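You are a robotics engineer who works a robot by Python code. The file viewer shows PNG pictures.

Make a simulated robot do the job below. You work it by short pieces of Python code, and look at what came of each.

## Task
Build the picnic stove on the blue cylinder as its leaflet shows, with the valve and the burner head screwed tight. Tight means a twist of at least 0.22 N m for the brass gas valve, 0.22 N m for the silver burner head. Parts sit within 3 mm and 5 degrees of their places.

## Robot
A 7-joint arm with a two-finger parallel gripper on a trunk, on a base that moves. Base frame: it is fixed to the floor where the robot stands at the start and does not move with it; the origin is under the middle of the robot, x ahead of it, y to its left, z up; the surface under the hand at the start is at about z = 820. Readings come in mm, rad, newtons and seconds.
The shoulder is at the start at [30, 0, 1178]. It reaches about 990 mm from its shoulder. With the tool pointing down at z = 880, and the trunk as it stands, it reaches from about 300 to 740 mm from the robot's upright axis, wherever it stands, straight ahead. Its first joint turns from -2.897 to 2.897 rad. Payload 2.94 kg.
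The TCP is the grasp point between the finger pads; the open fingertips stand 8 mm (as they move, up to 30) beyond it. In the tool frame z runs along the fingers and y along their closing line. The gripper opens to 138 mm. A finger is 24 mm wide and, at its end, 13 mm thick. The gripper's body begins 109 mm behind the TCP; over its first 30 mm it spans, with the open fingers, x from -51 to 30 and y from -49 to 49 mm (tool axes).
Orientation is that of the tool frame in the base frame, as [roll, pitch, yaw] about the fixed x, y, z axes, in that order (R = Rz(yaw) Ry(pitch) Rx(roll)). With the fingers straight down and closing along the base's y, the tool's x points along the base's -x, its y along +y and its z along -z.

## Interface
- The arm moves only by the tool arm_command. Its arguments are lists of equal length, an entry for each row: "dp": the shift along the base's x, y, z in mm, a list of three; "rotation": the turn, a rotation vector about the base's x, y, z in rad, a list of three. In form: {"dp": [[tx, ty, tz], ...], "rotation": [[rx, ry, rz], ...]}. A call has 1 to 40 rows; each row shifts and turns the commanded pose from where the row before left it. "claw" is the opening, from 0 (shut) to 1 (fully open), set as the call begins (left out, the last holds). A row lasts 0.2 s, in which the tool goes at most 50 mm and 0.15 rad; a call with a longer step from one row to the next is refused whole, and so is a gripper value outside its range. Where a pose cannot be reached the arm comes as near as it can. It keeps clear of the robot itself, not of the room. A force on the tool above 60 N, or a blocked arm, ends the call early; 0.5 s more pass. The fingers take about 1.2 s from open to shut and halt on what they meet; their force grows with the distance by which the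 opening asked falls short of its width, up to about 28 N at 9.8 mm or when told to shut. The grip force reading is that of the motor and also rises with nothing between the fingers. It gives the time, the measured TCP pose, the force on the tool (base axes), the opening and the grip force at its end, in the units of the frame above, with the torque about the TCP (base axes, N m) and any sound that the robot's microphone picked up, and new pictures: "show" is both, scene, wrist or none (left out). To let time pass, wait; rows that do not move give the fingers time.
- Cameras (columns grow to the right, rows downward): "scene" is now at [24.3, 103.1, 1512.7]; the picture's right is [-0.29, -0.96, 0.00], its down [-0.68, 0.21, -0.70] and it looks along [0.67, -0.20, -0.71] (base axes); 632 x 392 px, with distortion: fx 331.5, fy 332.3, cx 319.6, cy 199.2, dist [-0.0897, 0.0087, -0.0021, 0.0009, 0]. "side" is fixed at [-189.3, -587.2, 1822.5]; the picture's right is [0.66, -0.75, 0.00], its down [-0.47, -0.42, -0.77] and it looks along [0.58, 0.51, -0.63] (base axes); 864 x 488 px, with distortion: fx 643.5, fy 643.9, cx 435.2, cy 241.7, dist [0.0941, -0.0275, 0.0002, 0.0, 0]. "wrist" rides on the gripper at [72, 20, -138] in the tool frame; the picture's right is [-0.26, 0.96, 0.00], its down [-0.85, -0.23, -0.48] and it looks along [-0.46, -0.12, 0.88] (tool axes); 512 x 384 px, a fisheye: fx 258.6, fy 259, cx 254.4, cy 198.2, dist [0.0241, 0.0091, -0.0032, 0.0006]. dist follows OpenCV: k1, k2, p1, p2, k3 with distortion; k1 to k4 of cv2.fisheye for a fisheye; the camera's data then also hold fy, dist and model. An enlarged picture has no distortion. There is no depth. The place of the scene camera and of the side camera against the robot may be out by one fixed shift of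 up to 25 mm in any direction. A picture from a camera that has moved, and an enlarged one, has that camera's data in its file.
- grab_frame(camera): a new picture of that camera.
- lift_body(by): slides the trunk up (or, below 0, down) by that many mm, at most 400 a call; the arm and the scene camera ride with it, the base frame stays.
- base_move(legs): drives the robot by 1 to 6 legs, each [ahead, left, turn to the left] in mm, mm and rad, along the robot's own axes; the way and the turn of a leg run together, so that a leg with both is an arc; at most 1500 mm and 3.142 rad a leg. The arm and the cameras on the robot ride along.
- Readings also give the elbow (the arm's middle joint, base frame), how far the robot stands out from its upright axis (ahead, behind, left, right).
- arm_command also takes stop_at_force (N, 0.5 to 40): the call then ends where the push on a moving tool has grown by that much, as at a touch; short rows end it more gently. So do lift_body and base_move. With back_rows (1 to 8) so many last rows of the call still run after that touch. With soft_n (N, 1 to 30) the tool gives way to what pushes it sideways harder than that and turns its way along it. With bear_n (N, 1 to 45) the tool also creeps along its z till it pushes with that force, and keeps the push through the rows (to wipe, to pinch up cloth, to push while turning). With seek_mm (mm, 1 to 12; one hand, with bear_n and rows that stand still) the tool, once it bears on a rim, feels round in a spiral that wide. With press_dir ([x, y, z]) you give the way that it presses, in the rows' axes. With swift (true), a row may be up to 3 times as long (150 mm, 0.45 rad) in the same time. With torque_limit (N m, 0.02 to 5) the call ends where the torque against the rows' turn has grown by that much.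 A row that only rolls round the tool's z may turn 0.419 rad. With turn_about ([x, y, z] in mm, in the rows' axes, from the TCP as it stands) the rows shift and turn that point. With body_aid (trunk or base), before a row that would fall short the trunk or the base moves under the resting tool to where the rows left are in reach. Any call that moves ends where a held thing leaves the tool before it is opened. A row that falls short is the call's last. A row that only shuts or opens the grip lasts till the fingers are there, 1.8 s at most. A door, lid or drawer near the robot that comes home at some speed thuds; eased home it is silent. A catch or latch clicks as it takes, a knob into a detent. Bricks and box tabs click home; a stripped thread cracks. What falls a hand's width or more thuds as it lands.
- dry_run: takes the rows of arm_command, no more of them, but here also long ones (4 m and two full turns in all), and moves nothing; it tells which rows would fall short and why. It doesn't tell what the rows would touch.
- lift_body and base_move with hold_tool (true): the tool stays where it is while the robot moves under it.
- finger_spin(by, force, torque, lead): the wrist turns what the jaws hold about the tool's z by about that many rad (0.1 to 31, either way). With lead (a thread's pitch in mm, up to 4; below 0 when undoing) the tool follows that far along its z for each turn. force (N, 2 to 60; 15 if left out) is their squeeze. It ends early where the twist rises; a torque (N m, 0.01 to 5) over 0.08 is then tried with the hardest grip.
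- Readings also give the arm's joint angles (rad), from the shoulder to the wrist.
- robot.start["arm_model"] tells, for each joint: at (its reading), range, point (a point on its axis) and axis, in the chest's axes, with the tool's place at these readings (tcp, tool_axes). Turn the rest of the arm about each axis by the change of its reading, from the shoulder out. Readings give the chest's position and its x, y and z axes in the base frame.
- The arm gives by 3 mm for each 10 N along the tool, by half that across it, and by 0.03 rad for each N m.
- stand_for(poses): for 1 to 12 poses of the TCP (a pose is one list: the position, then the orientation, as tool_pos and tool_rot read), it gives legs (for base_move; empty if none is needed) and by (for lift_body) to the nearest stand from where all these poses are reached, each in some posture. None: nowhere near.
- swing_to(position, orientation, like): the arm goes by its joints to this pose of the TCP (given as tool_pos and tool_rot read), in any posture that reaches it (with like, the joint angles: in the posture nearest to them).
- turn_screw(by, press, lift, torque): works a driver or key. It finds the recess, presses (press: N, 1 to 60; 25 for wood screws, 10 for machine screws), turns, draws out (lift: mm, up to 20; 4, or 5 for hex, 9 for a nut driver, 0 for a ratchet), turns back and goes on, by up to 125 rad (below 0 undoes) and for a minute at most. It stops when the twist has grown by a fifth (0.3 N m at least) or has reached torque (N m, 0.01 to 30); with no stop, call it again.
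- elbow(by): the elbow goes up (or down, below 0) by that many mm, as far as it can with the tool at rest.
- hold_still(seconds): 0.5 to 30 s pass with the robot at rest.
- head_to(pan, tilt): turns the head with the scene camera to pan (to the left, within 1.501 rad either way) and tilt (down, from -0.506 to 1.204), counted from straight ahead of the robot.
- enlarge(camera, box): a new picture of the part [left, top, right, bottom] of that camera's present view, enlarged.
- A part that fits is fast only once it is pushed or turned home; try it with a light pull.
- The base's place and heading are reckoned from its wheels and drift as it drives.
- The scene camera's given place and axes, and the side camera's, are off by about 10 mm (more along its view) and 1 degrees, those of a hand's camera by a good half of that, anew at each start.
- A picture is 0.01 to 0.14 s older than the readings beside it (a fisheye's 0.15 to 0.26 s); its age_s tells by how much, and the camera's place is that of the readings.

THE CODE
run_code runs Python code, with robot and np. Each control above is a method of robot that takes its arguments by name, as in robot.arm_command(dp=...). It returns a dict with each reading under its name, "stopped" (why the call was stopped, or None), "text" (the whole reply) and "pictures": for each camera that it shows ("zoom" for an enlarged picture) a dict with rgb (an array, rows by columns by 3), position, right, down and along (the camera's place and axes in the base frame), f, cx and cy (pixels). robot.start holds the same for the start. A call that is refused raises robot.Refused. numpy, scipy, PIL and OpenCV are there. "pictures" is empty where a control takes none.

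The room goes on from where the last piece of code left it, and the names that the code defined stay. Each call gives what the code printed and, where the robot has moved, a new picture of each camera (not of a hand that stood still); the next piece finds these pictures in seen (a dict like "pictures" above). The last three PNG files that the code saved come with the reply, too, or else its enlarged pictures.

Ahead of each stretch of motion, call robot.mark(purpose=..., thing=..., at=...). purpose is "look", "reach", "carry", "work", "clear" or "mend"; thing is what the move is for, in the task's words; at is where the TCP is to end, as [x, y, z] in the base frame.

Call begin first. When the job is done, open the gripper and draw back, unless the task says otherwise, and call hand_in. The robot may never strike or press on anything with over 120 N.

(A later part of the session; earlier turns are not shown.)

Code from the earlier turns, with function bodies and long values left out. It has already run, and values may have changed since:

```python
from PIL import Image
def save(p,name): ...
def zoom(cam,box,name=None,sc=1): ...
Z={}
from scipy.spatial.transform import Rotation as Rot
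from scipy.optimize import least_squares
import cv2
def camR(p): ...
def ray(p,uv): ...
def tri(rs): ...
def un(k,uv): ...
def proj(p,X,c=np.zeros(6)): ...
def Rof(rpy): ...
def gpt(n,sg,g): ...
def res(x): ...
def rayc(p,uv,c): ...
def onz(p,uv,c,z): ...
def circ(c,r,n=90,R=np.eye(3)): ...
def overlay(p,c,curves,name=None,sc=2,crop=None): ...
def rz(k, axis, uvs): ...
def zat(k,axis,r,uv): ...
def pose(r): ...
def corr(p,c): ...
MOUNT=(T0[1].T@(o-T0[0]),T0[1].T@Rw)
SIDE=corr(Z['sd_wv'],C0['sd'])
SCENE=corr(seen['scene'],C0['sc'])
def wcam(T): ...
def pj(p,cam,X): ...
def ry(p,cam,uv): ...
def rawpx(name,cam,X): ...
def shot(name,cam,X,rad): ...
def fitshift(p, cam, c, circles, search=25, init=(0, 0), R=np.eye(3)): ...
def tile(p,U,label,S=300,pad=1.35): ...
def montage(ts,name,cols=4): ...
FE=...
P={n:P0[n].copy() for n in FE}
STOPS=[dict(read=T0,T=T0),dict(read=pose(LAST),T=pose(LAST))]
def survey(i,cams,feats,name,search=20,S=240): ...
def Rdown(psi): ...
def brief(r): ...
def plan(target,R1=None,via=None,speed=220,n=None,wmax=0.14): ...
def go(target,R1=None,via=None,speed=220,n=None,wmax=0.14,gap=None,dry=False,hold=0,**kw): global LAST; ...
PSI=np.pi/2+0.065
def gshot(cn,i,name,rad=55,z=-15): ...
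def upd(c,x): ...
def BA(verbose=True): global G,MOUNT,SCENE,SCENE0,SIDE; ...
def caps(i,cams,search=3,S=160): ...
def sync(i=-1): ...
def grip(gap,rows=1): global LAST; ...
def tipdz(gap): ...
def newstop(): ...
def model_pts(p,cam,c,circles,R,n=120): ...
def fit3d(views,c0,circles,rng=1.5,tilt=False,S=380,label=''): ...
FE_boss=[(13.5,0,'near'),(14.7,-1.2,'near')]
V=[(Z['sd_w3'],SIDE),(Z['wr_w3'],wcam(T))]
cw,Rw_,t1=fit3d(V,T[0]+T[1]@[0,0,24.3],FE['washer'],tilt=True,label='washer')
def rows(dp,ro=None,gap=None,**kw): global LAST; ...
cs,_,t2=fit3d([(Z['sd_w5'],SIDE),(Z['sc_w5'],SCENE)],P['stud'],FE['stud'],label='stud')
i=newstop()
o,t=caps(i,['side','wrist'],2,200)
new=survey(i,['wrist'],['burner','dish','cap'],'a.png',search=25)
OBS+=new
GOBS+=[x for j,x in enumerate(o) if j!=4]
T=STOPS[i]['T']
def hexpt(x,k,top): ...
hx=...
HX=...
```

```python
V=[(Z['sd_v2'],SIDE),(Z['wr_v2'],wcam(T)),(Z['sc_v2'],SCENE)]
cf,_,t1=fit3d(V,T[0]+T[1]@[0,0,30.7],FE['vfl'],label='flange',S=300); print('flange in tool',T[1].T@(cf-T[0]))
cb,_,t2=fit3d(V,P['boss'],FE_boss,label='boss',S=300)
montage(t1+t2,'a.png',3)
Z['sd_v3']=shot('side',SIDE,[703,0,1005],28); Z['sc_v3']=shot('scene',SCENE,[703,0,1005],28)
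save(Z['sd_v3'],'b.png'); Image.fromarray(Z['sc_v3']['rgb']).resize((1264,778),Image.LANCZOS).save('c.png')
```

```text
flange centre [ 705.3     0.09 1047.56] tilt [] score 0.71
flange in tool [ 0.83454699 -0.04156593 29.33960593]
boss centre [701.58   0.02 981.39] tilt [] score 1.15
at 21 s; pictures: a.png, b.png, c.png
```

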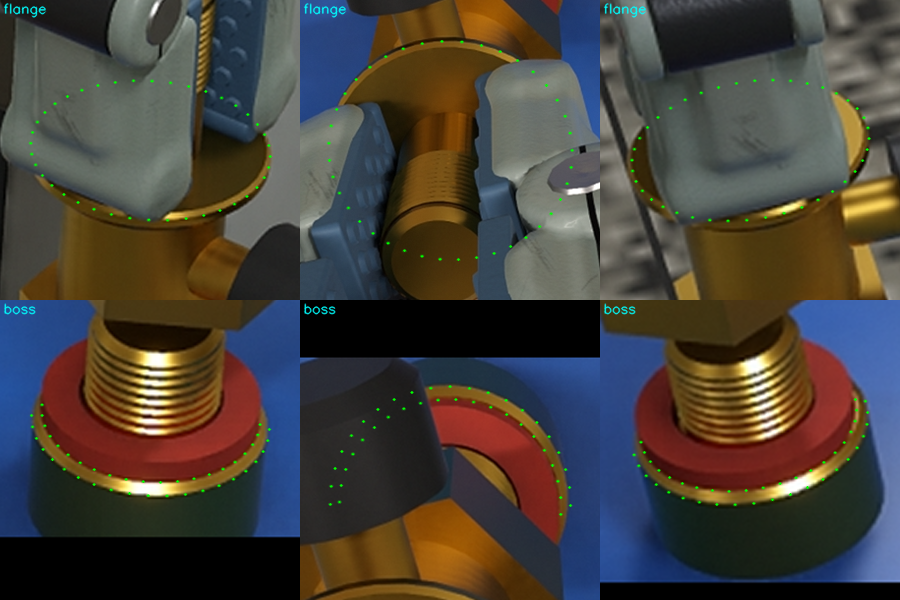

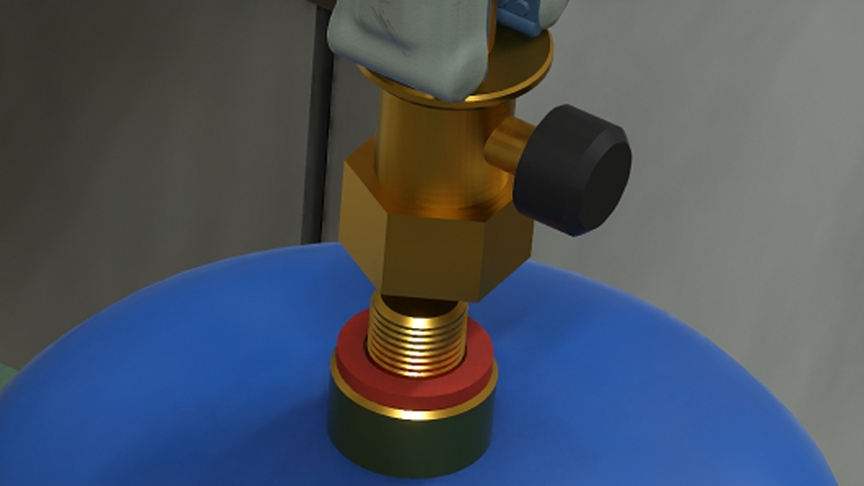

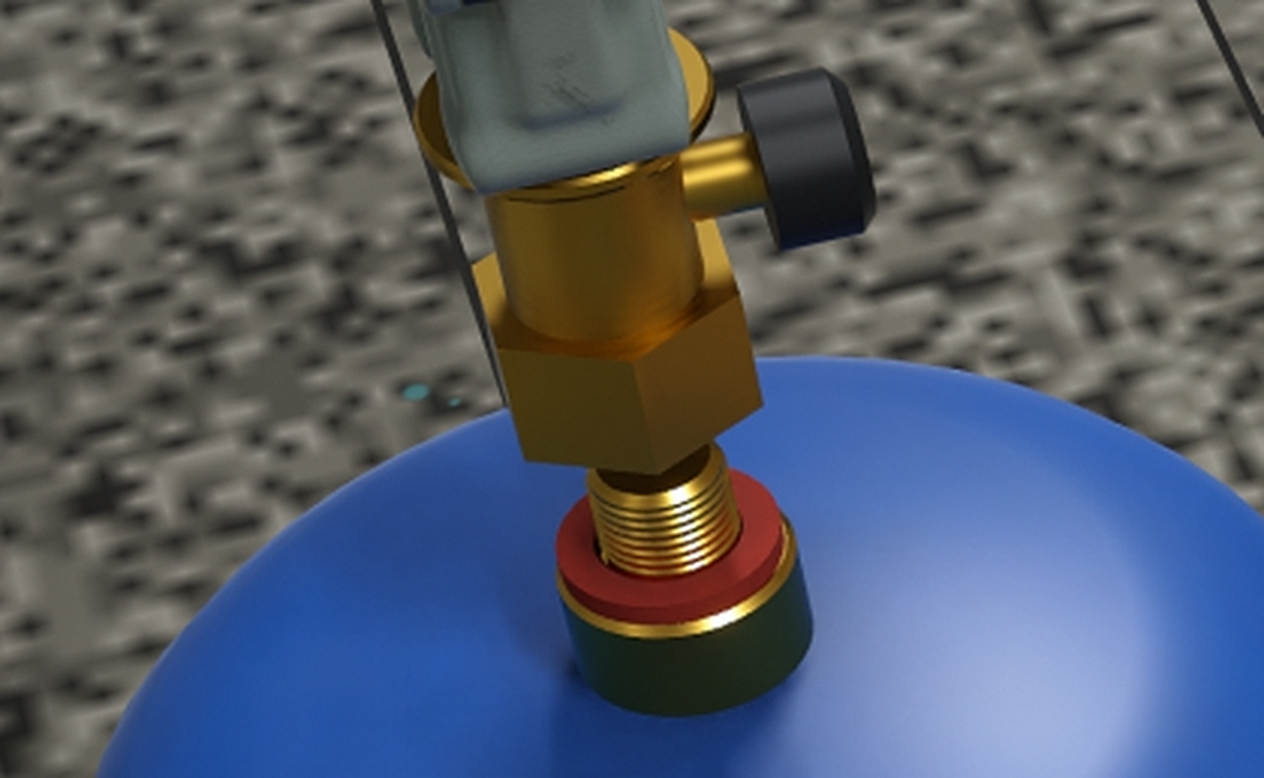

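```python
h2=lambda u:((u[0]+.5)/2-.5,(u[1]+.5)/2-.5)
hx=[('sd_v3',3,0,(383,295)),('sd_v3',4,0,(479,302)),('sd_v3',2,0,(338,240)),('sd_v3',5,0,(531,255)),('sd_v3',3,1,(387,213)),('sd_v3',4,1,(484,221)),('sd_v3',2,1,(343,160)),
('sc_v3',2,0,h2((524,459))),('sc_v3',3,0,h2((659,474))),('sc_v3',4,0,h2((762,403))),('sc_v3',2,1,h2((497,348))),('sc_v3',3,1,h2((635,362))),('sc_v3',4,1,h2((739,292))),('sc_v3',1,1,h2((472,266))),
('wr_v2',4,1,(292,94)),('wr_v2',4,0,(294,62))]
cams={'sd':SIDE,'sc':SCENE,'wr':wcam(T)}
def f(x):
    R=Rot.from_rotvec([x[3],x[4],0]).as_matrix()
    return np.concatenate([pj(Z[k],cams[k[:2]],hexpt(x,j,tp))[0]-uv for k,j,tp,uv in hx]+[(x[:3]+R@[0,0,43]-cf)[:2]/0.15])
s=least_squares(f,[705,0,1003,0,0,0.065,16.5,17]); print(round(s.cost,1),s.x.round(3),s.fun.round(1)); HX=s.x
print('base in tool',T[1].T@(HX[:3]-T[0]),'base-boss',HX[:3]-cb)
u,kk,sc_,U=fitshift(Z['wr_v2'],wcam(T),cf+[0,0,28.5],FE['vtop'],10); print(kk,(u-pj(Z['wr_v2'],wcam(T),cf+[0,0,28.5])[0]))
for k in ['wr_v1','wr_v2']:
    u,kk,sc_,U=fitshift(Z[k],wcam(T),cf+[0,0,28.5],FE['vtop'],10); o_,d_=ry(Z[k],MOUNT,u); print(k,o_+d_*(0.85-o_[2])/d_[2])
```

```text
20.3 [ 705.293    0.372 1003.93     0.002   -0.003    0.06    16.53    17.045] [-2.6 -1.5 -1.5 -0.2 -0.2 -1.  -0.6  0.3 -0.5  0.5  0.4  0.7  0.6 -0.7  1.3  0.4  0.7 -0.1  2.   0.7  0.9 -0.1 -0.2 -0.1  1.6  0.3  0.9 -0.4 -1.6  1.6 -1.9
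 -1.6 -1.   1.3]
base in tool [ 0.46053945 -0.29552145 72.96340648] base-boss [ 3.71551816  0.35548829 22.53996217]
1.009214119562388 [-0.56032104  0.32084466]
wr_v1 [ 0.86576104 -0.01063123  0.85      ]
wr_v2 [0.86641212 0.04193655 0.85      ]
at 21 s; pictures: none, as the robot has not moved
```

```python
VB=T[1].T@(HX[:3]-T[0])
sync()
r=go(T[0]+[-3.6,-0.3,-6.0],T[1],speed=25,hold=1)
def locate(feats,name='a.png',cams=('side','wrist'),search=20,drop=()):
    i=newstop(); import io,contextlib
    with contextlib.redirect_stdout(io.StringIO()): o,t=caps(i,list(cams),3,200)
    new=survey(i,['wrist'],feats,name,search=search) if feats else []
    OBS.extend(new); GOBS.extend([x for x in o if not(x[1]=='wrist' and x[3]=='K' and x[4]==1)]); BA(False)
    return i,STOPS[i]['T']
i,T=locate(['burner'])
print('tool tilt',Rot.from_matrix(T[1]@Rdown(PSI).T).as_rotvec(),'base-boss',T[0]+T[1]@VB-cb)
a=shot('side',SIDE,[703,0,1005],28); b=shot('scene',SCENE,[703,0,1005],28)
Image.fromarray(np.hstack([a['rgb'][40:429,230:660],b['rgb'][:,130:500]])).save('b.png')
```

```text
clock: 21.3 | tool_pos: [700.1, -0.5, 1071.3] | tool_rot: [3.136, -0.002, -1.508] | force: [-0.5, 0.0, -1.4] | moment: [-0.03, -0.01, -0.01] | finger_gap: 14.2 | grip_force: 28.3 | joint angles: [-0.031, 0.887, 0.271, 0.904, -0.215, 1.377, -1.384] | joints allow a turn about the tool's z of: [4.712, -1.745] | chest position: [30.5, -99.7, 1178.5]
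  read-cmd [-1.7 -1.2  0.4] [ 0.0002 -0.0001 -0.0003]
0 wrist burner [ 2.09 -1.64] 1.011 1.49
cost 70.5 574 mount [  77.73   30.64 -134.85] G [ 13.5  83.9 -69.3  13.5  82.8 -29.3  12.2  69.5   7.5]
bad [(6, 0, 'scene0', 'vfl', np.float64(3.2))]
8 [501.72  62.18 905.61] -read [-0.2 -1.   1. ] [ 0.0002  0.0016 -0.0006] gap 26.3 26.2 tip 29.1
9 [502.4  62.5 904.9] -read [0. 0. 0.] [0. 0. 0.] gap 14.2 14.2 tip 27.7
10 [ 705.18    0.84 1076.94] -read [-0.7  0.6 -0.9] [0.0018 0.0006 0.    ] gap 14.2 13.1 tip 28.0
11 [ 701.01    0.48 1070.81] -read [ 0.9  1.  -0.5] [ 0.0001 -0.0025  0.0012] gap 14.2 13.1 tip 27.8
tool tilt [-0.00221757  0.00297739 -0.00105118] base-boss [-0.45671058 -0.13661122 16.45926412]
at 21 s; pictures: scene, wrist, side, a.png, b.png
```

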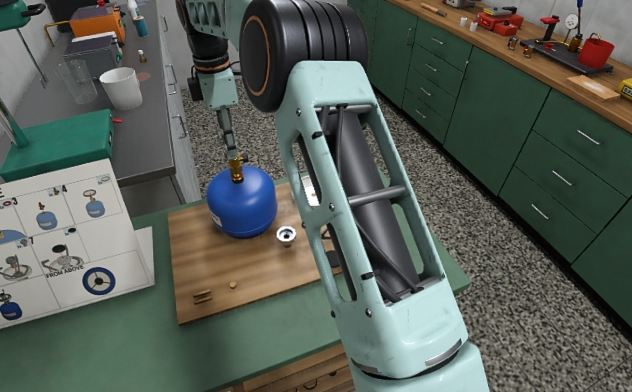

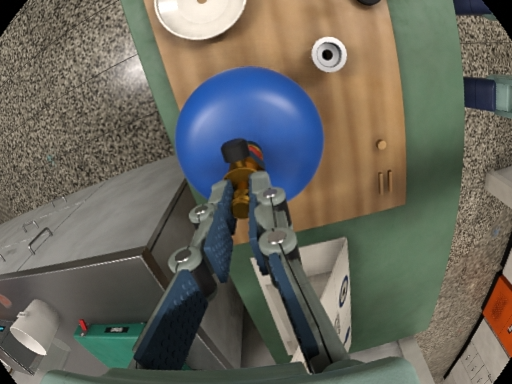

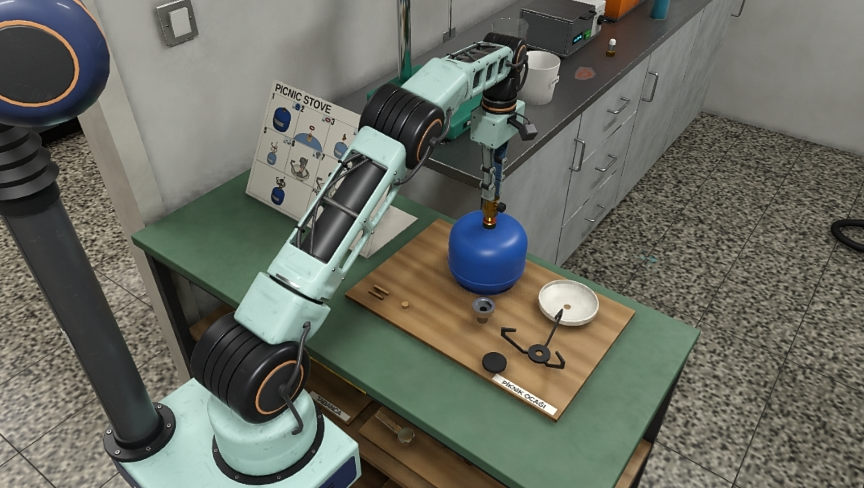

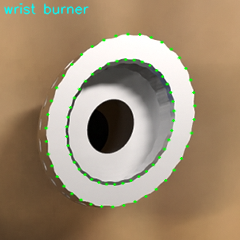

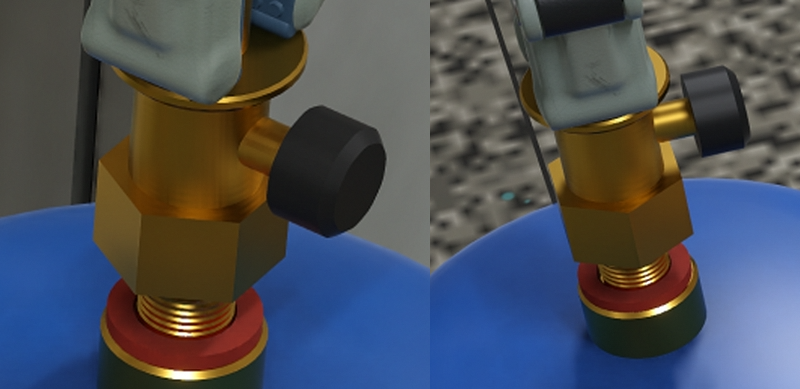

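```python
sync()
r=rows([[0.3,0.1,-0.8]]+[[0,0,-1]]*11,stop_at_force=5)
i,T=locate(['burner'])
print('tool tilt',Rot.from_matrix(T[1]@Rdown(PSI).T).as_rotvec(),'base-boss',T[0]+T[1]@VB-cb)
def pair(X,rad,name='b.png'):
    a=shot('side',SIDE,X,rad); b=shot('scene',SCENE,X,rad)
    A=a['rgb'][:,180:690]; B=cv2.resize(b['rgb'][:,110:520],None,fx=486/389,fy=486/389,interpolation=cv2.INTER_CUBIC)[:486]
    Image.fromarray(np.hstack([A,B])).save(name); return a,b
a,b=pair([701,0,1010],32)
```

```text
STOPPED stopped in row 7: the force on the tool changed by as much as was asked; the commanded pose now lies on the row's line, as far along as the tool got
clock: 23.1 | tool_pos: [699.4, 0.9, 1067.7] | tool_rot: [-3.141, -0.004, -1.507] | force: [1.5, -0.3, 0.0] | moment: [0.0, -0.06, 0.02] | finger_gap: 14.2 | grip_force: 27.7 | joint angles: [-0.03, 0.88, 0.271, 0.929, -0.215, 1.356, -1.381] | joints allow a turn about the tool's z of: [4.712, -1.745] | chest position: [30.6, -99.7, 1178.5] | stopped in row 7: the force on the tool changed by as much as was asked; the commanded pose now lies on the row's line, as far along as the tool got
0 wrist burner [0.34 0.52] 1.011 1.46
cost 71.4 606 mount [  77.7    30.63 -134.81] G [ 13.5  83.8 -69.3  13.5  82.8 -29.3  12.2  69.5   7.5]
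bad [(6, 0, 'scene0', 'vfl', np.float64(3.2))]
9 [502.4  62.5 904.9] -read [0. 0. 0.] [0. 0. 0.] gap 14.2 14.2 tip 27.7
10 [ 705.12    0.9  1076.91] -read [-0.8  0.7 -0.9] [0.0019 0.0006 0.    ] gap 14.2 13.1 tip 28.0
11 [ 700.96    0.54 1070.79] -read [ 0.9  1.  -0.5] [ 0.0002 -0.0024  0.0011] gap 14.2 13.2 tip 27.8
12 [ 699.55    0.57 1067.7 ] -read [ 0.1 -0.3  0. ] [-0.0003 -0.0003  0.0005] gap 14.2 13.2 tip 28.0
tool tilt [-0.00422368 -0.00115118 -0.00067607] base-boss [-1.61980601 -0.19987903 13.35358317]
at 23 s; pictures: scene, wrist, side, a.png, b.png
```

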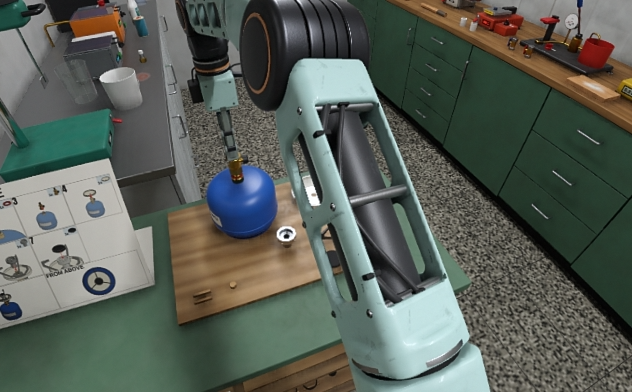

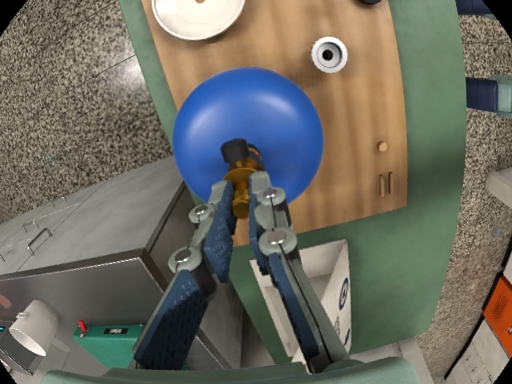

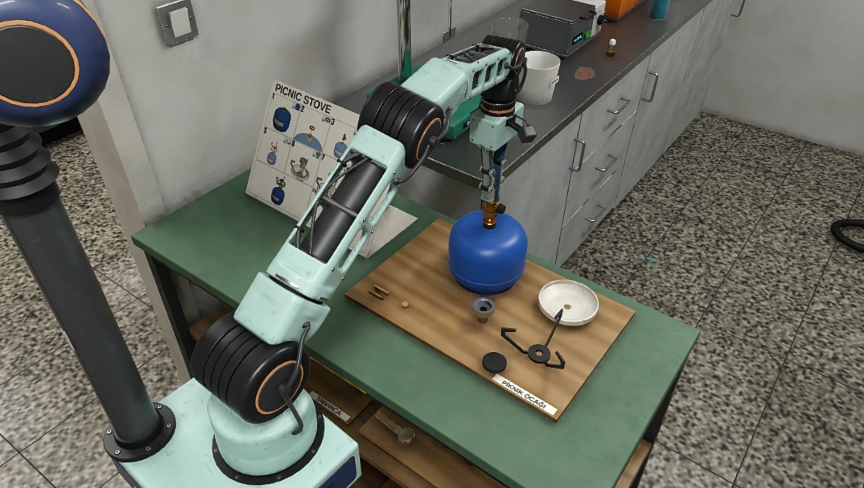

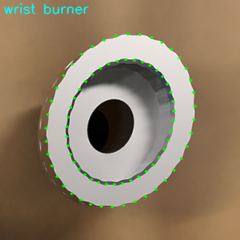

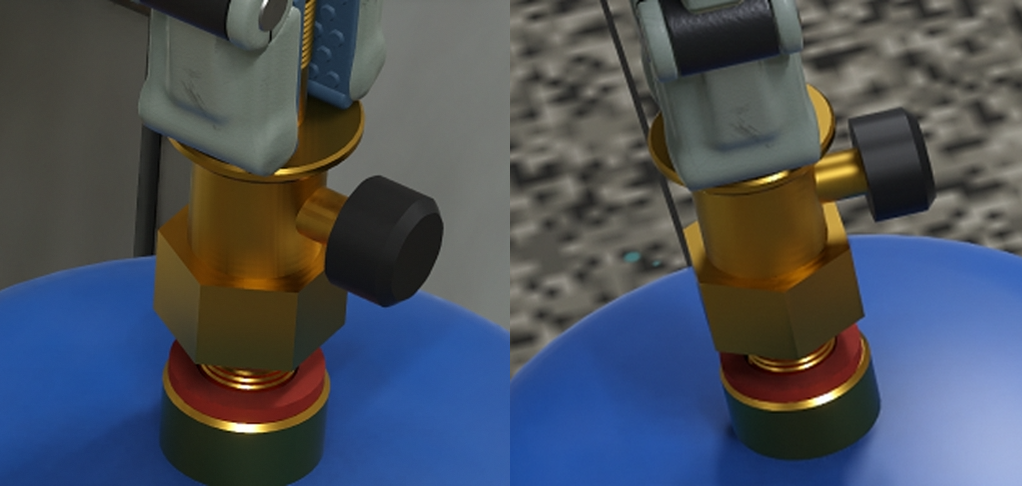

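```python
sync()
r=rows([[0.8,0.1,0],[0.7,0.1,-0.5]]+[[0.05,0,-1]]*9,stop_at_force=6)
i,T=locate(['burner'])
print('tool tilt',Rot.from_matrix(T[1]@Rdown(PSI).T).as_rotvec(),'base-boss',T[0]+T[1]@VB-cb)
a,b=pair([701,0,1010],32)
```

```text
STOPPED stopped in row 11: the force on the tool changed by as much as was asked; the commanded pose now lies on the row's line, as far along as the tool got
clock: 26.1 | tool_pos: [700.8, 0.0, 1064.1] | tool_rot: [3.14, -0.002, -1.507] | force: [0.5, -0.2, 0.1] | moment: [0.04, -0.08, 0.04] | finger_gap: 14.2 | grip_force: 27.7 | joint angles: [-0.031, 0.89, 0.269, 0.922, -0.215, 1.353, -1.382] | joints allow a turn about the tool's z of: [4.712, -1.745] | chest position: [30.3, -99.7, 1178.5] | stopped in row 11: the force on the tool changed by as much as was asked; the commanded pose now lies on the row's line, as far along as the tool got
0 wrist burner [ 1.32 -0.62] 1.015 1.43
cost 73.7 638 mount [  77.65   30.65 -134.79] G [ 13.5  83.8 -69.3  13.5  82.8 -29.3  12.2  69.5   7.5]
bad [(6, 0, 'scene0', 'vfl', np.float64(3.1))]
10 [ 705.06    0.82 1076.99] -read [-0.8  0.6 -0.8] [ 0.0019  0.0009 -0.0002] gap 14.2 13.2 tip 28.0
11 [ 700.9     0.46 1070.87] -read [ 0.8  1.  -0.4] [ 0.0002 -0.0022  0.001 ] gap 14.2 13.2 tip 27.8
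12 [ 699.49    0.49 1067.78] -read [ 0.1 -0.4  0.1] [-0.0002 -0.      0.0003] gap 14.2 13.3 tip 28.0
13 [ 701.07    0.5  1063.31] -read [ 0.3  0.5 -0.8] [-0.0005 -0.0022  0.0015] gap 14.2 13.2 tip 28.0
tool tilt [-0.00260933 -0.00070795  0.00033654] base-boss [-0.12622399 -0.14617502  8.95909982]
at 26 s; pictures: scene, wrist, side, a.png, b.png
```

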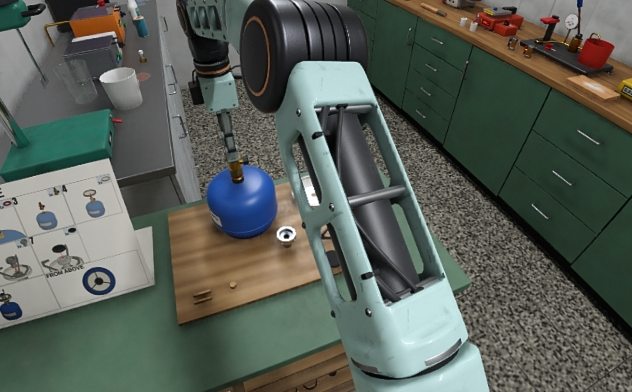

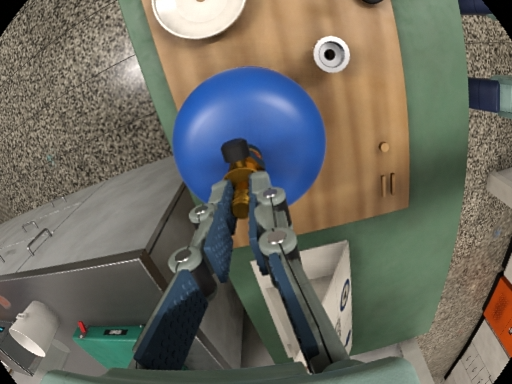

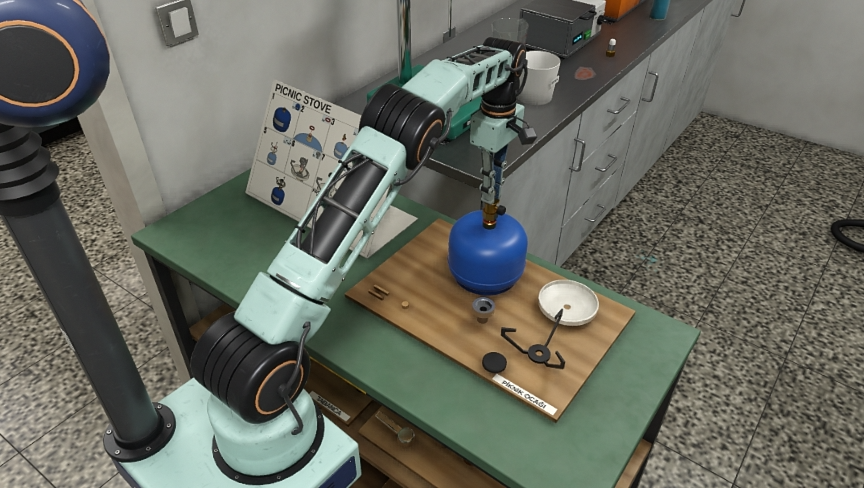

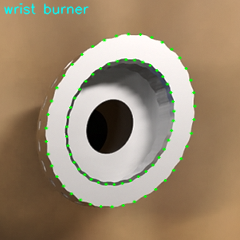

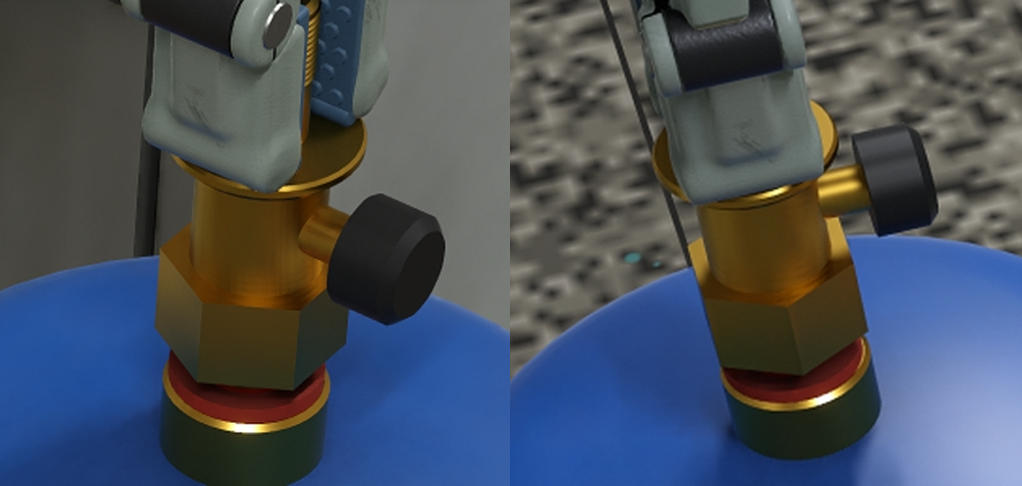

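```python
robot.mark(purpose='work',thing='brass gas valve',at=[701,0,1058])
def turnrows(a,step=0.3):
    n=int(np.ceil(abs(a)/step))+1; w=np.ones(n); w[0]=w[-1]=0.5; return [[0,0,float(a*x/w.sum())] for x in w]
ro=turnrows(-3.6)
ax=T[1]@[0.65,0,0]
r=rows([[0,0,0]]*len(ro),ro,bear_n=5,torque_limit=0.3,turn_about=ax.tolist())
i=newstop()
a,b=pair([701,0,1015],38)
```

```text
clock: 29.1 | tool_pos: [699.5, -1.6, 1062.7] | tool_rot: [3.137, 0.001, 1.179] | force: [1.6, -1.0, 2.1] | moment: [0.03, -0.03, 0.06] | finger_gap: 14.2 | grip_force: 27.6 | joint angles: [-0.328, 0.899, -0.394, 0.934, 0.309, 1.353, 1.972] | joints allow a turn about the tool's z of: [1.222, -5.411] | chest position: [30.2, -99.7, 1178.5]
at 29 s; pictures: scene, wrist, side, b.png
```

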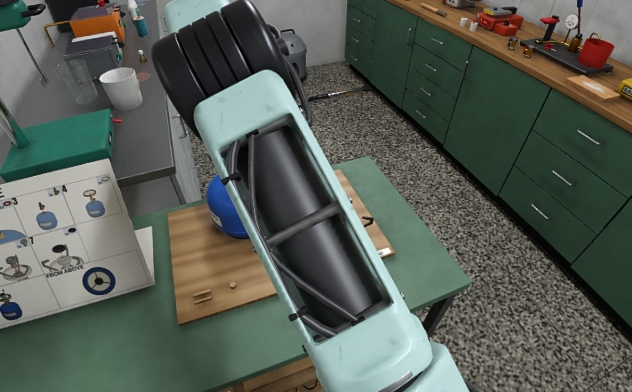

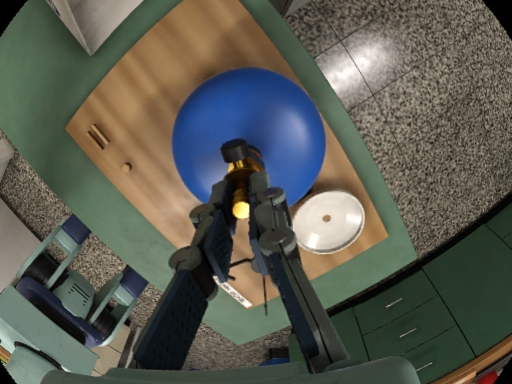

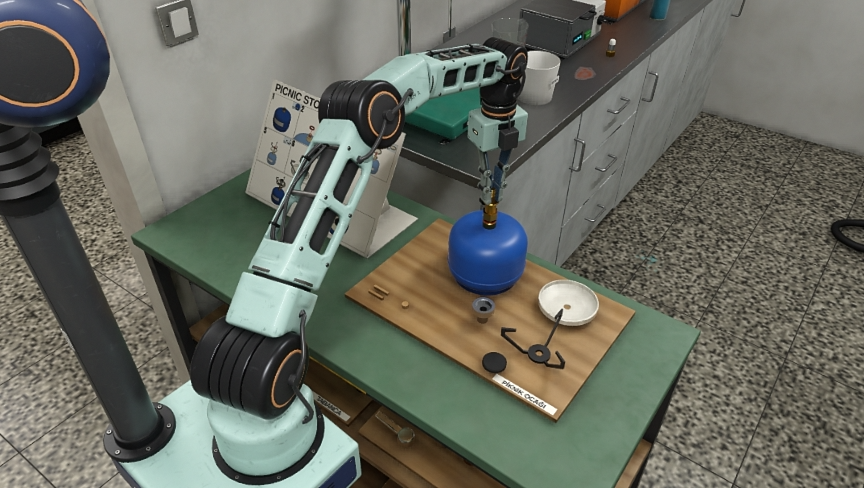

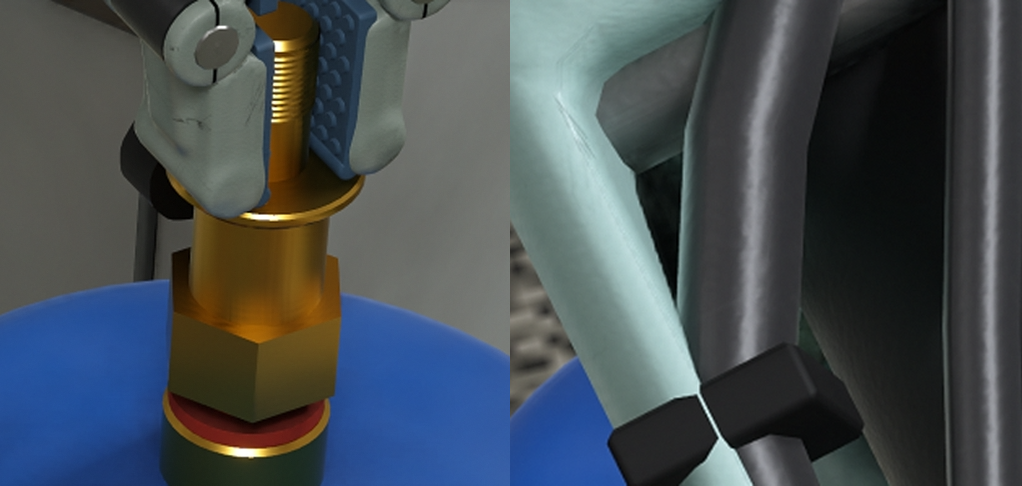

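```python
def axfit(p,cam,c,circles,axis,search=25):
    u,kk,sc_,U=fitshift(p,cam,c,circles,search); o_,d_=ry(p,cam,u)
    t=((axis-o_)[:2]@d_[:2])/(d_[:2]@d_[:2]); X=o_+t*d_; n=np.array([d_[1],-d_[0]]); n/=np.linalg.norm(n)
    return round(X[2],2),round((X-axis)[:2]@n,2),round(kk,3),U
def vstate(p):
    f_=axfit(p,SIDE,[cb[0],cb[1],1031],[(16.8,-0.4,'near'),(16.8,-1.3,'near')],cb); b_=axfit(p,SIDE,cb,FE_boss,cb,6)
    print('flange z,side',f_[:3],'boss',b_[:3]); return [tile(p,f_[3],'fl',250),tile(p,b_[3],'boss',250)]
t=vstate(a)
print(axfit(Z['sd_v3'],SIDE,cf,[(16.8,-0.4,'near'),(16.8,-1.3,'near')],cf)[:3],cf)
montage(t,'a.png',2)
STOPS.pop(); i,T=locate(['dish','boss'],'c.png')
print('tool z axis',T[1][:,2],'base-boss',T[0]+T[1]@VB-cb)
```

```text
flange z,side (np.float64(1033.65), np.float64(-0.92), np.float64(1.018)) boss (np.float64(980.88), np.float64(-0.0), np.float64(0.992))
(np.float64(1048.53), np.float64(-0.12), np.float64(1.008)) [ 705.3039899     0.09379948 1047.55515088]
0 wrist dish [-1.76  3.87] 1.004 0.27
1 wrist boss [-0.67  1.86] 1.001 0.46
cost 93.3 664 mount [  77.56   30.64 -134.95] G [ 13.5  83.8 -69.4  13.6  82.7 -29.4  12.2  69.5   7.5]
bad [(6, 0, 'scene0', 'vfl', np.float64(3.1)), (171, 14, 'wrist', 'D', np.float64(8.8))]
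11 [ 700.76    0.47 1070.86] -read [ 0.7  1.  -0.4] [ 0.0004 -0.0017  0.0007] gap 14.2 13.2 tip 27.9
12 [ 699.35    0.49 1067.78] -read [-0.  -0.4  0.1] [-0.0001  0.0004  0.0001] gap 14.2 13.3 tip 28.0
13 [ 700.94    0.5  1063.3 ] -read [ 0.1  0.5 -0.8] [-0.0004 -0.0017  0.0013] gap 14.2 13.2 tip 28.0
14 [ 700.54   -1.2  1062.35] -read [ 1.   0.4 -0.4] [ 0.003  -0.0037  0.0039] gap 14.2 13.7 tip 28.0
tool z axis [ 0.0075716   0.00030954 -0.99997129] base-boss [-0.58492459 -0.65960306  7.99423853]
at 29 s; pictures: a.png, c.png
```

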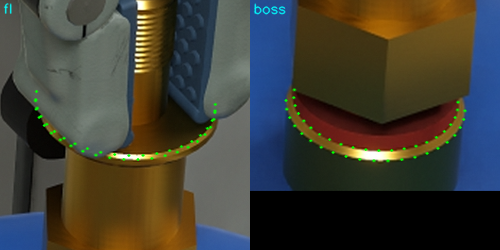

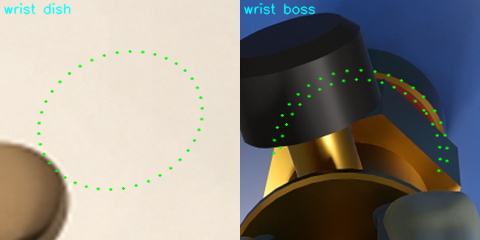

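```python
OBS=[x for x in OBS if x[0]!=14]; GOBS=[x for x in GOBS if x[0]!=14]; STOPS.pop(); BA(False)
def back(a,gap,shift=(0,0,0)):
    ro=[[0,0,0]]+turnrows(a,0.41); n=len(ro)-1
    return rows([[0,0,0]]+[list(np.array(shift)/n)]*n,ro,gap=gap)
def fwd(a,step=0.3,lim=0.3,bear=4):
    grip(0); ro=turnrows(-a,step)
    return rows([[0,0,0]]*len(ro),ro,bear_n=bear,torque_limit=lim)
r=back(4.2,24,(0.9,0.9,0.3))
r=fwd(4.6)
a=shot('side',SIDE,[701,0,1015],42); save(a,'b.png'); t=vstate(a)
```

```text
cost 73.7 638 mount [  77.65   30.65 -134.79] G [ 13.5  83.8 -69.3  13.5  82.8 -29.3  12.2  69.5   7.5]
bad [(6, 0, 'scene0', 'vfl', np.float64(3.1))]
10 [ 705.06    0.82 1076.99] -read [-0.8  0.6 -0.8] [ 0.0019  0.0009 -0.0002] gap 14.2 13.2 tip 28.0
11 [ 700.9     0.46 1070.87] -read [ 0.8  1.  -0.4] [ 0.0002 -0.0022  0.001 ] gap 14.2 13.2 tip 27.8
12 [ 699.49    0.49 1067.78] -read [ 0.1 -0.4  0.1] [-0.0002 -0.      0.0003] gap 14.2 13.3 tip 28.0
13 [ 701.07    0.5  1063.31] -read [ 0.3  0.5 -0.8] [-0.0005 -0.0022  0.0015] gap 14.2 13.2 tip 28.0
clock: 33.2 | tool_pos: [701.2, 1.5, 1064.0] | tool_rot: [3.14, 0.001, -0.899] | force: [-1.5, 0.8, 4.1] | moment: [0.01, 0.04, -0.02] | finger_gap: 23.6 | grip_force: 0.0 | joint angles: [0.021, 0.908, 0.393, 0.916, -0.312, 1.367, -1.946] | joints allow a turn about the tool's z of: [5.411, -1.222] | chest position: [29.8, -99.5, 1178.6]
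clock: 33.9 | tool_pos: [702.0, 0.8, 1063.2] | tool_rot: [3.14, 0.001, -0.897] | force: [-0.6, -0.6, 4.6] | mean force: [-0.92, -0.2, 4.16] | moment: [-0.01, 0.01, -0.04] | finger_gap: 14.1 | grip_force: 27.9 | joint angles: [0.023, 0.908, 0.393, 0.92, -0.314, 1.365, -1.95] | joints allow a turn about the tool's z of: [5.411, -1.222] | chest position: [29.8, -99.9, 1178.6]
clock: 37.8 | tool_pos: [700.2, -1.0, 1061.1] | tool_rot: [3.14, 0.0, 0.778] | force: [-0.8, -2.2, 2.6] | moment: [0.01, 0.02, -0.02] | finger_gap: 14.1 | grip_force: 28.2 | joint angles: [-0.351, 0.913, -0.452, 0.927, 0.36, 1.365, 2.351] | joints allow a turn about the tool's z of: [0.698, -5.76] | chest position: [30.0, -100.0, 1178.6]
flange z,side (np.float64(1032.56), np.float64(-2.3), np.float64(0.996)) boss (np.float64(980.9), np.float64(0.0), np.float64(0.992))
at 38 s; pictures: scene, wrist, side, b.png
```

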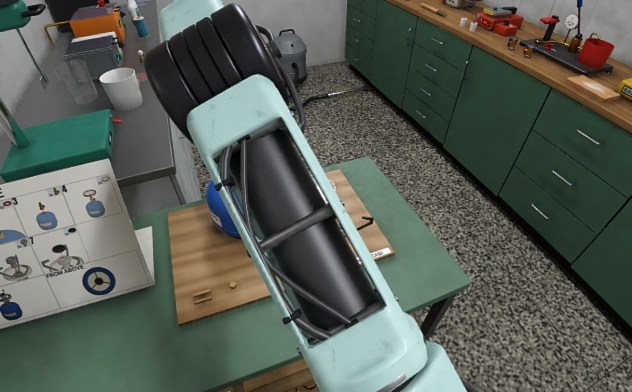

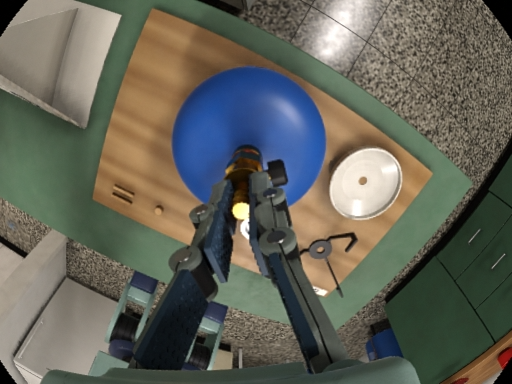

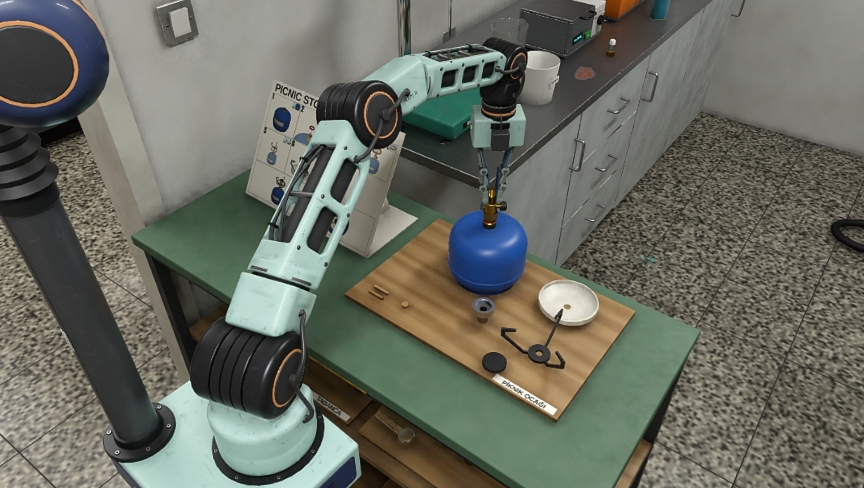

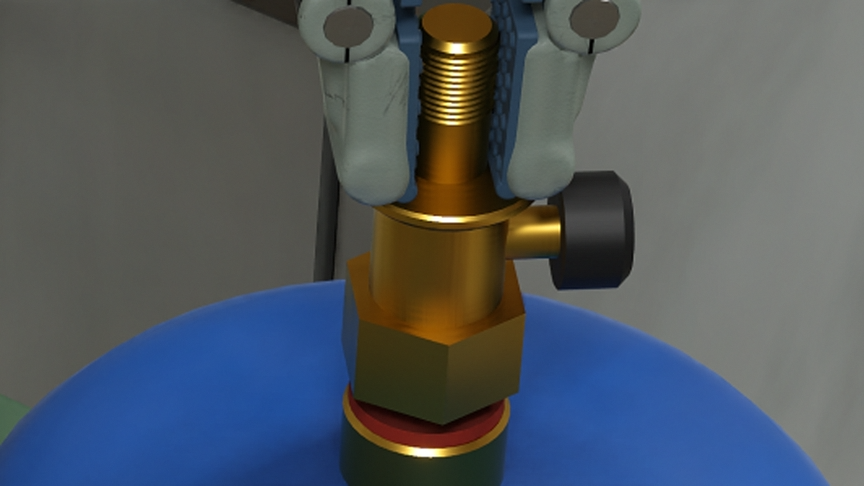

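```python
FEfl=[(16.8,-1.4,'near')]
def vstate(p):
    f_=axfit(p,SIDE,[cb[0],cb[1],1059],[(5.75,0,'all')],cb); b_=axfit(p,SIDE,cb,FE_boss,cb,6)
    print('top z,side',f_[:3],'boss',b_[:3]); return [tile(p,f_[3],'fl',250),tile(p,b_[3],'boss',250)]
a=shot('side',SIDE,[701,0,1020],48); t=vstate(a)
def back(a,gap,shift=(0,0,0),up=0):
    ro=[[0,0,0]]*2+turnrows(a,0.41); n=len(ro)-2
    return rows([[0,0,up*0.3],[0,0,up*0.7]]+[list(np.array(shift)/n)]*n,ro,gap=gap)
r=back(4.6,23,(0,0,0),4.5)
a=shot('side',SIDE,[701,0,1020],48); save(a,'a.png'); t=vstate(a)
r=fwd(4.6,bear=3)
a=shot('side',SIDE,[701,0,1020],48); save(a,'b.png'); t=vstate(a)
```

```text
top z,side (np.float64(1060.55), np.float64(-0.1), np.float64(1.01)) boss (np.float64(980.83), np.float64(-0.02), np.float64(0.989))
clock: 41.2 | tool_pos: [700.5, 1.1, 1065.1] | tool_rot: [3.139, 0.0, -0.904] | force: [0.0, 0.5, 0.3] | moment: [-0.03, -0.02, 0.02] | finger_gap: 23.4 | grip_force: 0.0 | joint angles: [0.023, 0.908, 0.4, 0.913, -0.319, 1.374, -1.939] | joints allow a turn about the tool's z of: [5.411, -1.222] | chest position: [30.3, -99.7, 1178.6]
top z,side (np.float64(1053.8), np.float64(-2.75), np.float64(0.989)) boss (np.float64(980.83), np.float64(-0.02), np.float64(0.99))
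clock: 41.9 | tool_pos: [700.1, 0.8, 1064.8] | tool_rot: [3.139, 0.0, -0.904] | force: [-0.7, -0.9, 0.2] | mean force: [-0.66, -0.28, -0.06] | moment: [0.02, 0.0, 0.0] | finger_gap: 14.0 | grip_force: 27.0 | joint angles: [0.023, 0.908, 0.398, 0.915, -0.318, 1.374, -1.941] | joints allow a turn about the tool's z of: [5.411, -1.222] | chest position: [30.2, -99.8, 1178.5]
clock: 45.8 | tool_pos: [700.6, -0.8, 1062.7] | tool_rot: [3.14, -0.002, 0.772] | force: [0.0, -2.7, 1.4] | moment: [-0.1, 0.0, 0.02] | finger_gap: 14.0 | grip_force: 28.0 | joint angles: [-0.349, 0.909, -0.449, 0.932, 0.356, 1.363, 2.358] | joints allow a turn about the tool's z of: [0.698, -5.76] | chest position: [29.9, -100.1, 1178.6]
top z,side (np.float64(1059.47), np.float64(-0.1), np.float64(1.011)) boss (np.float64(980.84), np.float64(-0.05), np.float64(0.99))
at 46 s; pictures: scene, wrist, side, a.png, b.png
```

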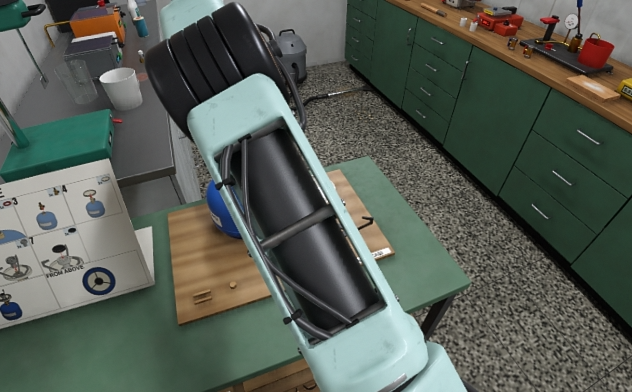

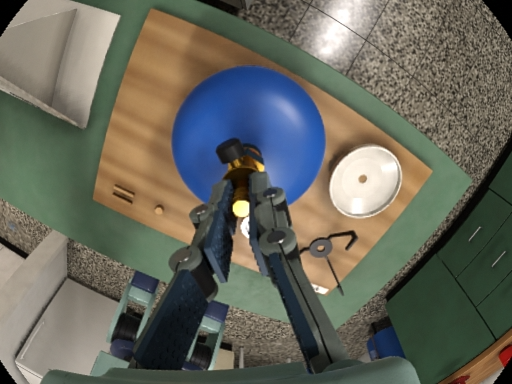

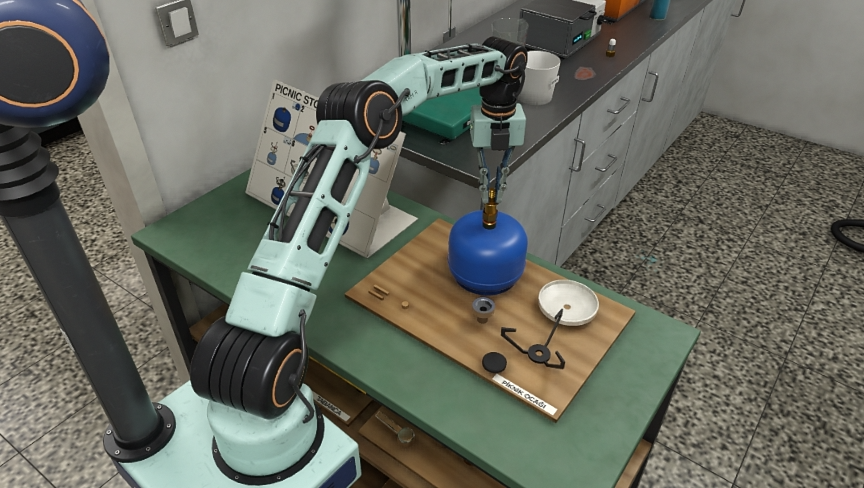

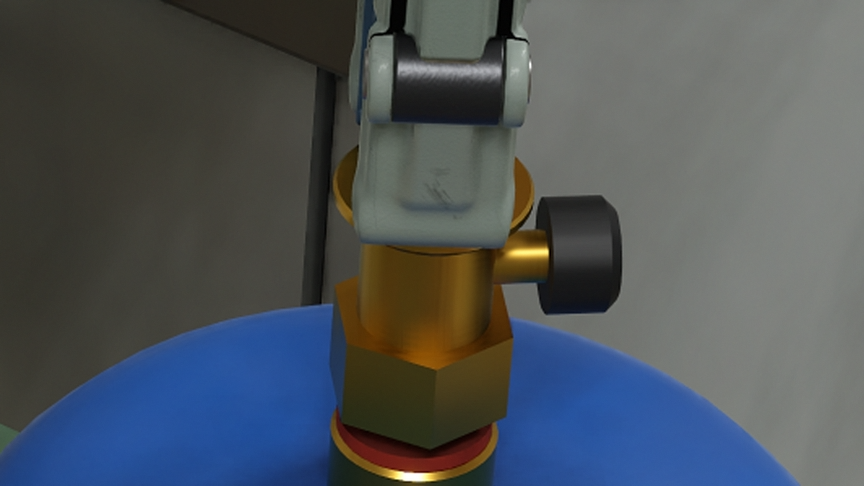

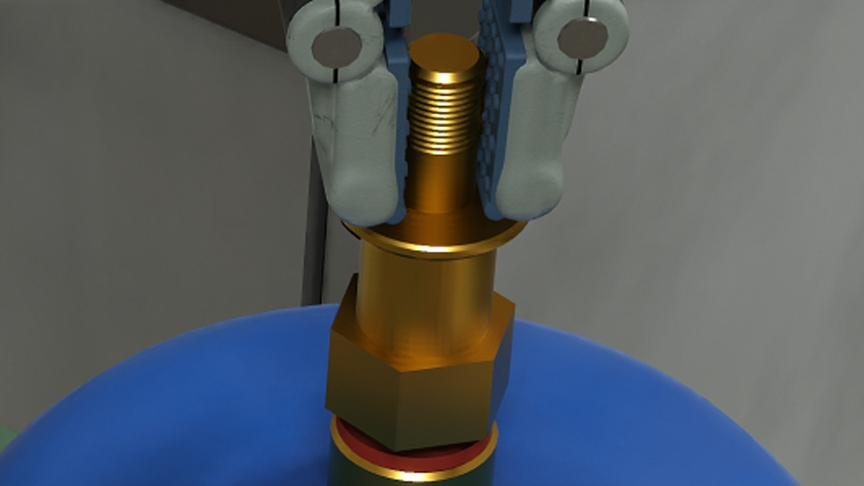

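```python
def back(a,gap,shift=(0,0,0),up=0):
    ro=[[0,0,0]]+turnrows(a,0.41); n=len(ro)-1
    return rows([[0,0,up]]+[list(np.array(shift)/n)]*n,ro,gap=gap)
for k in range(2):
    r=back(4.6,23,(0.2,0.2,0) if k==0 else (0,0,0),1.2)
    r=fwd(4.6,bear=3,lim=0.2,step=0.3 if k==0 else 0.25)
    a=shot('side',SIDE,[701,0,1020],48); save(a,'b.png'); t=vstate(a)
    if r['stopped']: break
```

```text
clock: 49.0 | tool_pos: [700.5, 0.1, 1062.5] | tool_rot: [3.139, -0.001, -0.904] | force: [0.1, 0.1, 0.0] | moment: [-0.01, 0.02, 0.0] | finger_gap: 23.3 | grip_force: 0.0 | joint angles: [0.026, 0.909, 0.405, 0.918, -0.325, 1.368, -1.936] | joints allow a turn about the tool's z of: [5.411, -1.222] | chest position: [30.4, -99.7, 1178.6]
clock: 49.7 | tool_pos: [700.1, -0.1, 1062.2] | tool_rot: [3.136, 0.0, -0.903] | force: [-1.2, -1.8, 0.1] | mean force: [-0.72, -0.42, 0.12] | moment: [-0.06, 0.05, 0.02] | finger_gap: 14.2 | grip_force: 28.5 | joint angles: [0.026, 0.909, 0.405, 0.918, -0.325, 1.37, -1.937] | joints allow a turn about the tool's z of: [5.411, -1.222] | chest position: [30.3, -99.8, 1178.5]
clock: 53.6 | tool_pos: [699.4, -0.1, 1061.2] | tool_rot: [3.137, 0.0, 0.772] | force: [-0.3, -2.2, 2.4] | moment: [-0.01, -0.03, 0.0] | finger_gap: 14.2 | grip_force: 28.0 | joint angles: [-0.349, 0.911, -0.445, 0.934, 0.353, 1.36, 2.358] | joints allow a turn about the tool's z of: [0.698, -5.76] | chest position: [30.0, -100.0, 1178.6]
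top z,side (np.float64(1058.38), np.float64(-0.11), np.float64(1.007)) boss (np.float64(980.84), np.float64(-0.04), np.float64(0.989))
clock: 56.7 | tool_pos: [700.0, 1.7, 1060.2] | tool_rot: [3.139, 0.001, -0.903] | force: [0.3, 0.3, -0.8] | moment: [-0.03, -0.02, 0.0] | finger_gap: 23.1 | grip_force: 0.1 | joint angles: [0.03, 0.908, 0.41, 0.929, -0.33, 1.361, -1.932] | joints allow a turn about the tool's z of: [5.411, -1.222] | chest position: [30.4, -99.8, 1178.6]
clock: 57.5 | tool_pos: [700.2, 1.9, 1060.0] | tool_rot: [3.139, 0.0, -0.905] | force: [-0.4, 0.5, -0.2] | mean force: [0.44, 0.12, 0.16] | moment: [0.01, -0.01, -0.01] | finger_gap: 13.6 | grip_force: 27.8 | joint angles: [0.03, 0.908, 0.41, 0.929, -0.33, 1.361, -1.932] | joints allow a turn about the tool's z of: [5.411, -1.222] | chest position: [30.3, -99.7, 1178.6]
clock: 62.0 | tool_pos: [698.6, -0.3, 1060.1] | tool_rot: [3.138, -0.002, 0.773] | force: [1.2, -1.4, 4.5] | moment: [-0.04, 0.02, 0.03] | finger_gap: 13.6 | grip_force: 28.1 | joint angles: [-0.349, 0.909, -0.445, 0.941, 0.353, 1.353, 2.356] | joints allow a turn about the tool's z of: [0.698, -5.76] | chest position: [30.1, -100.1, 1178.6]
top z,side (np.float64(1057.31), np.float64(-0.13), np.float64(1.009)) boss (np.float64(980.79), np.float64(-0.06), np.float64(0.988))
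at 62 s; pictures: scene, wrist, side, b.png
```

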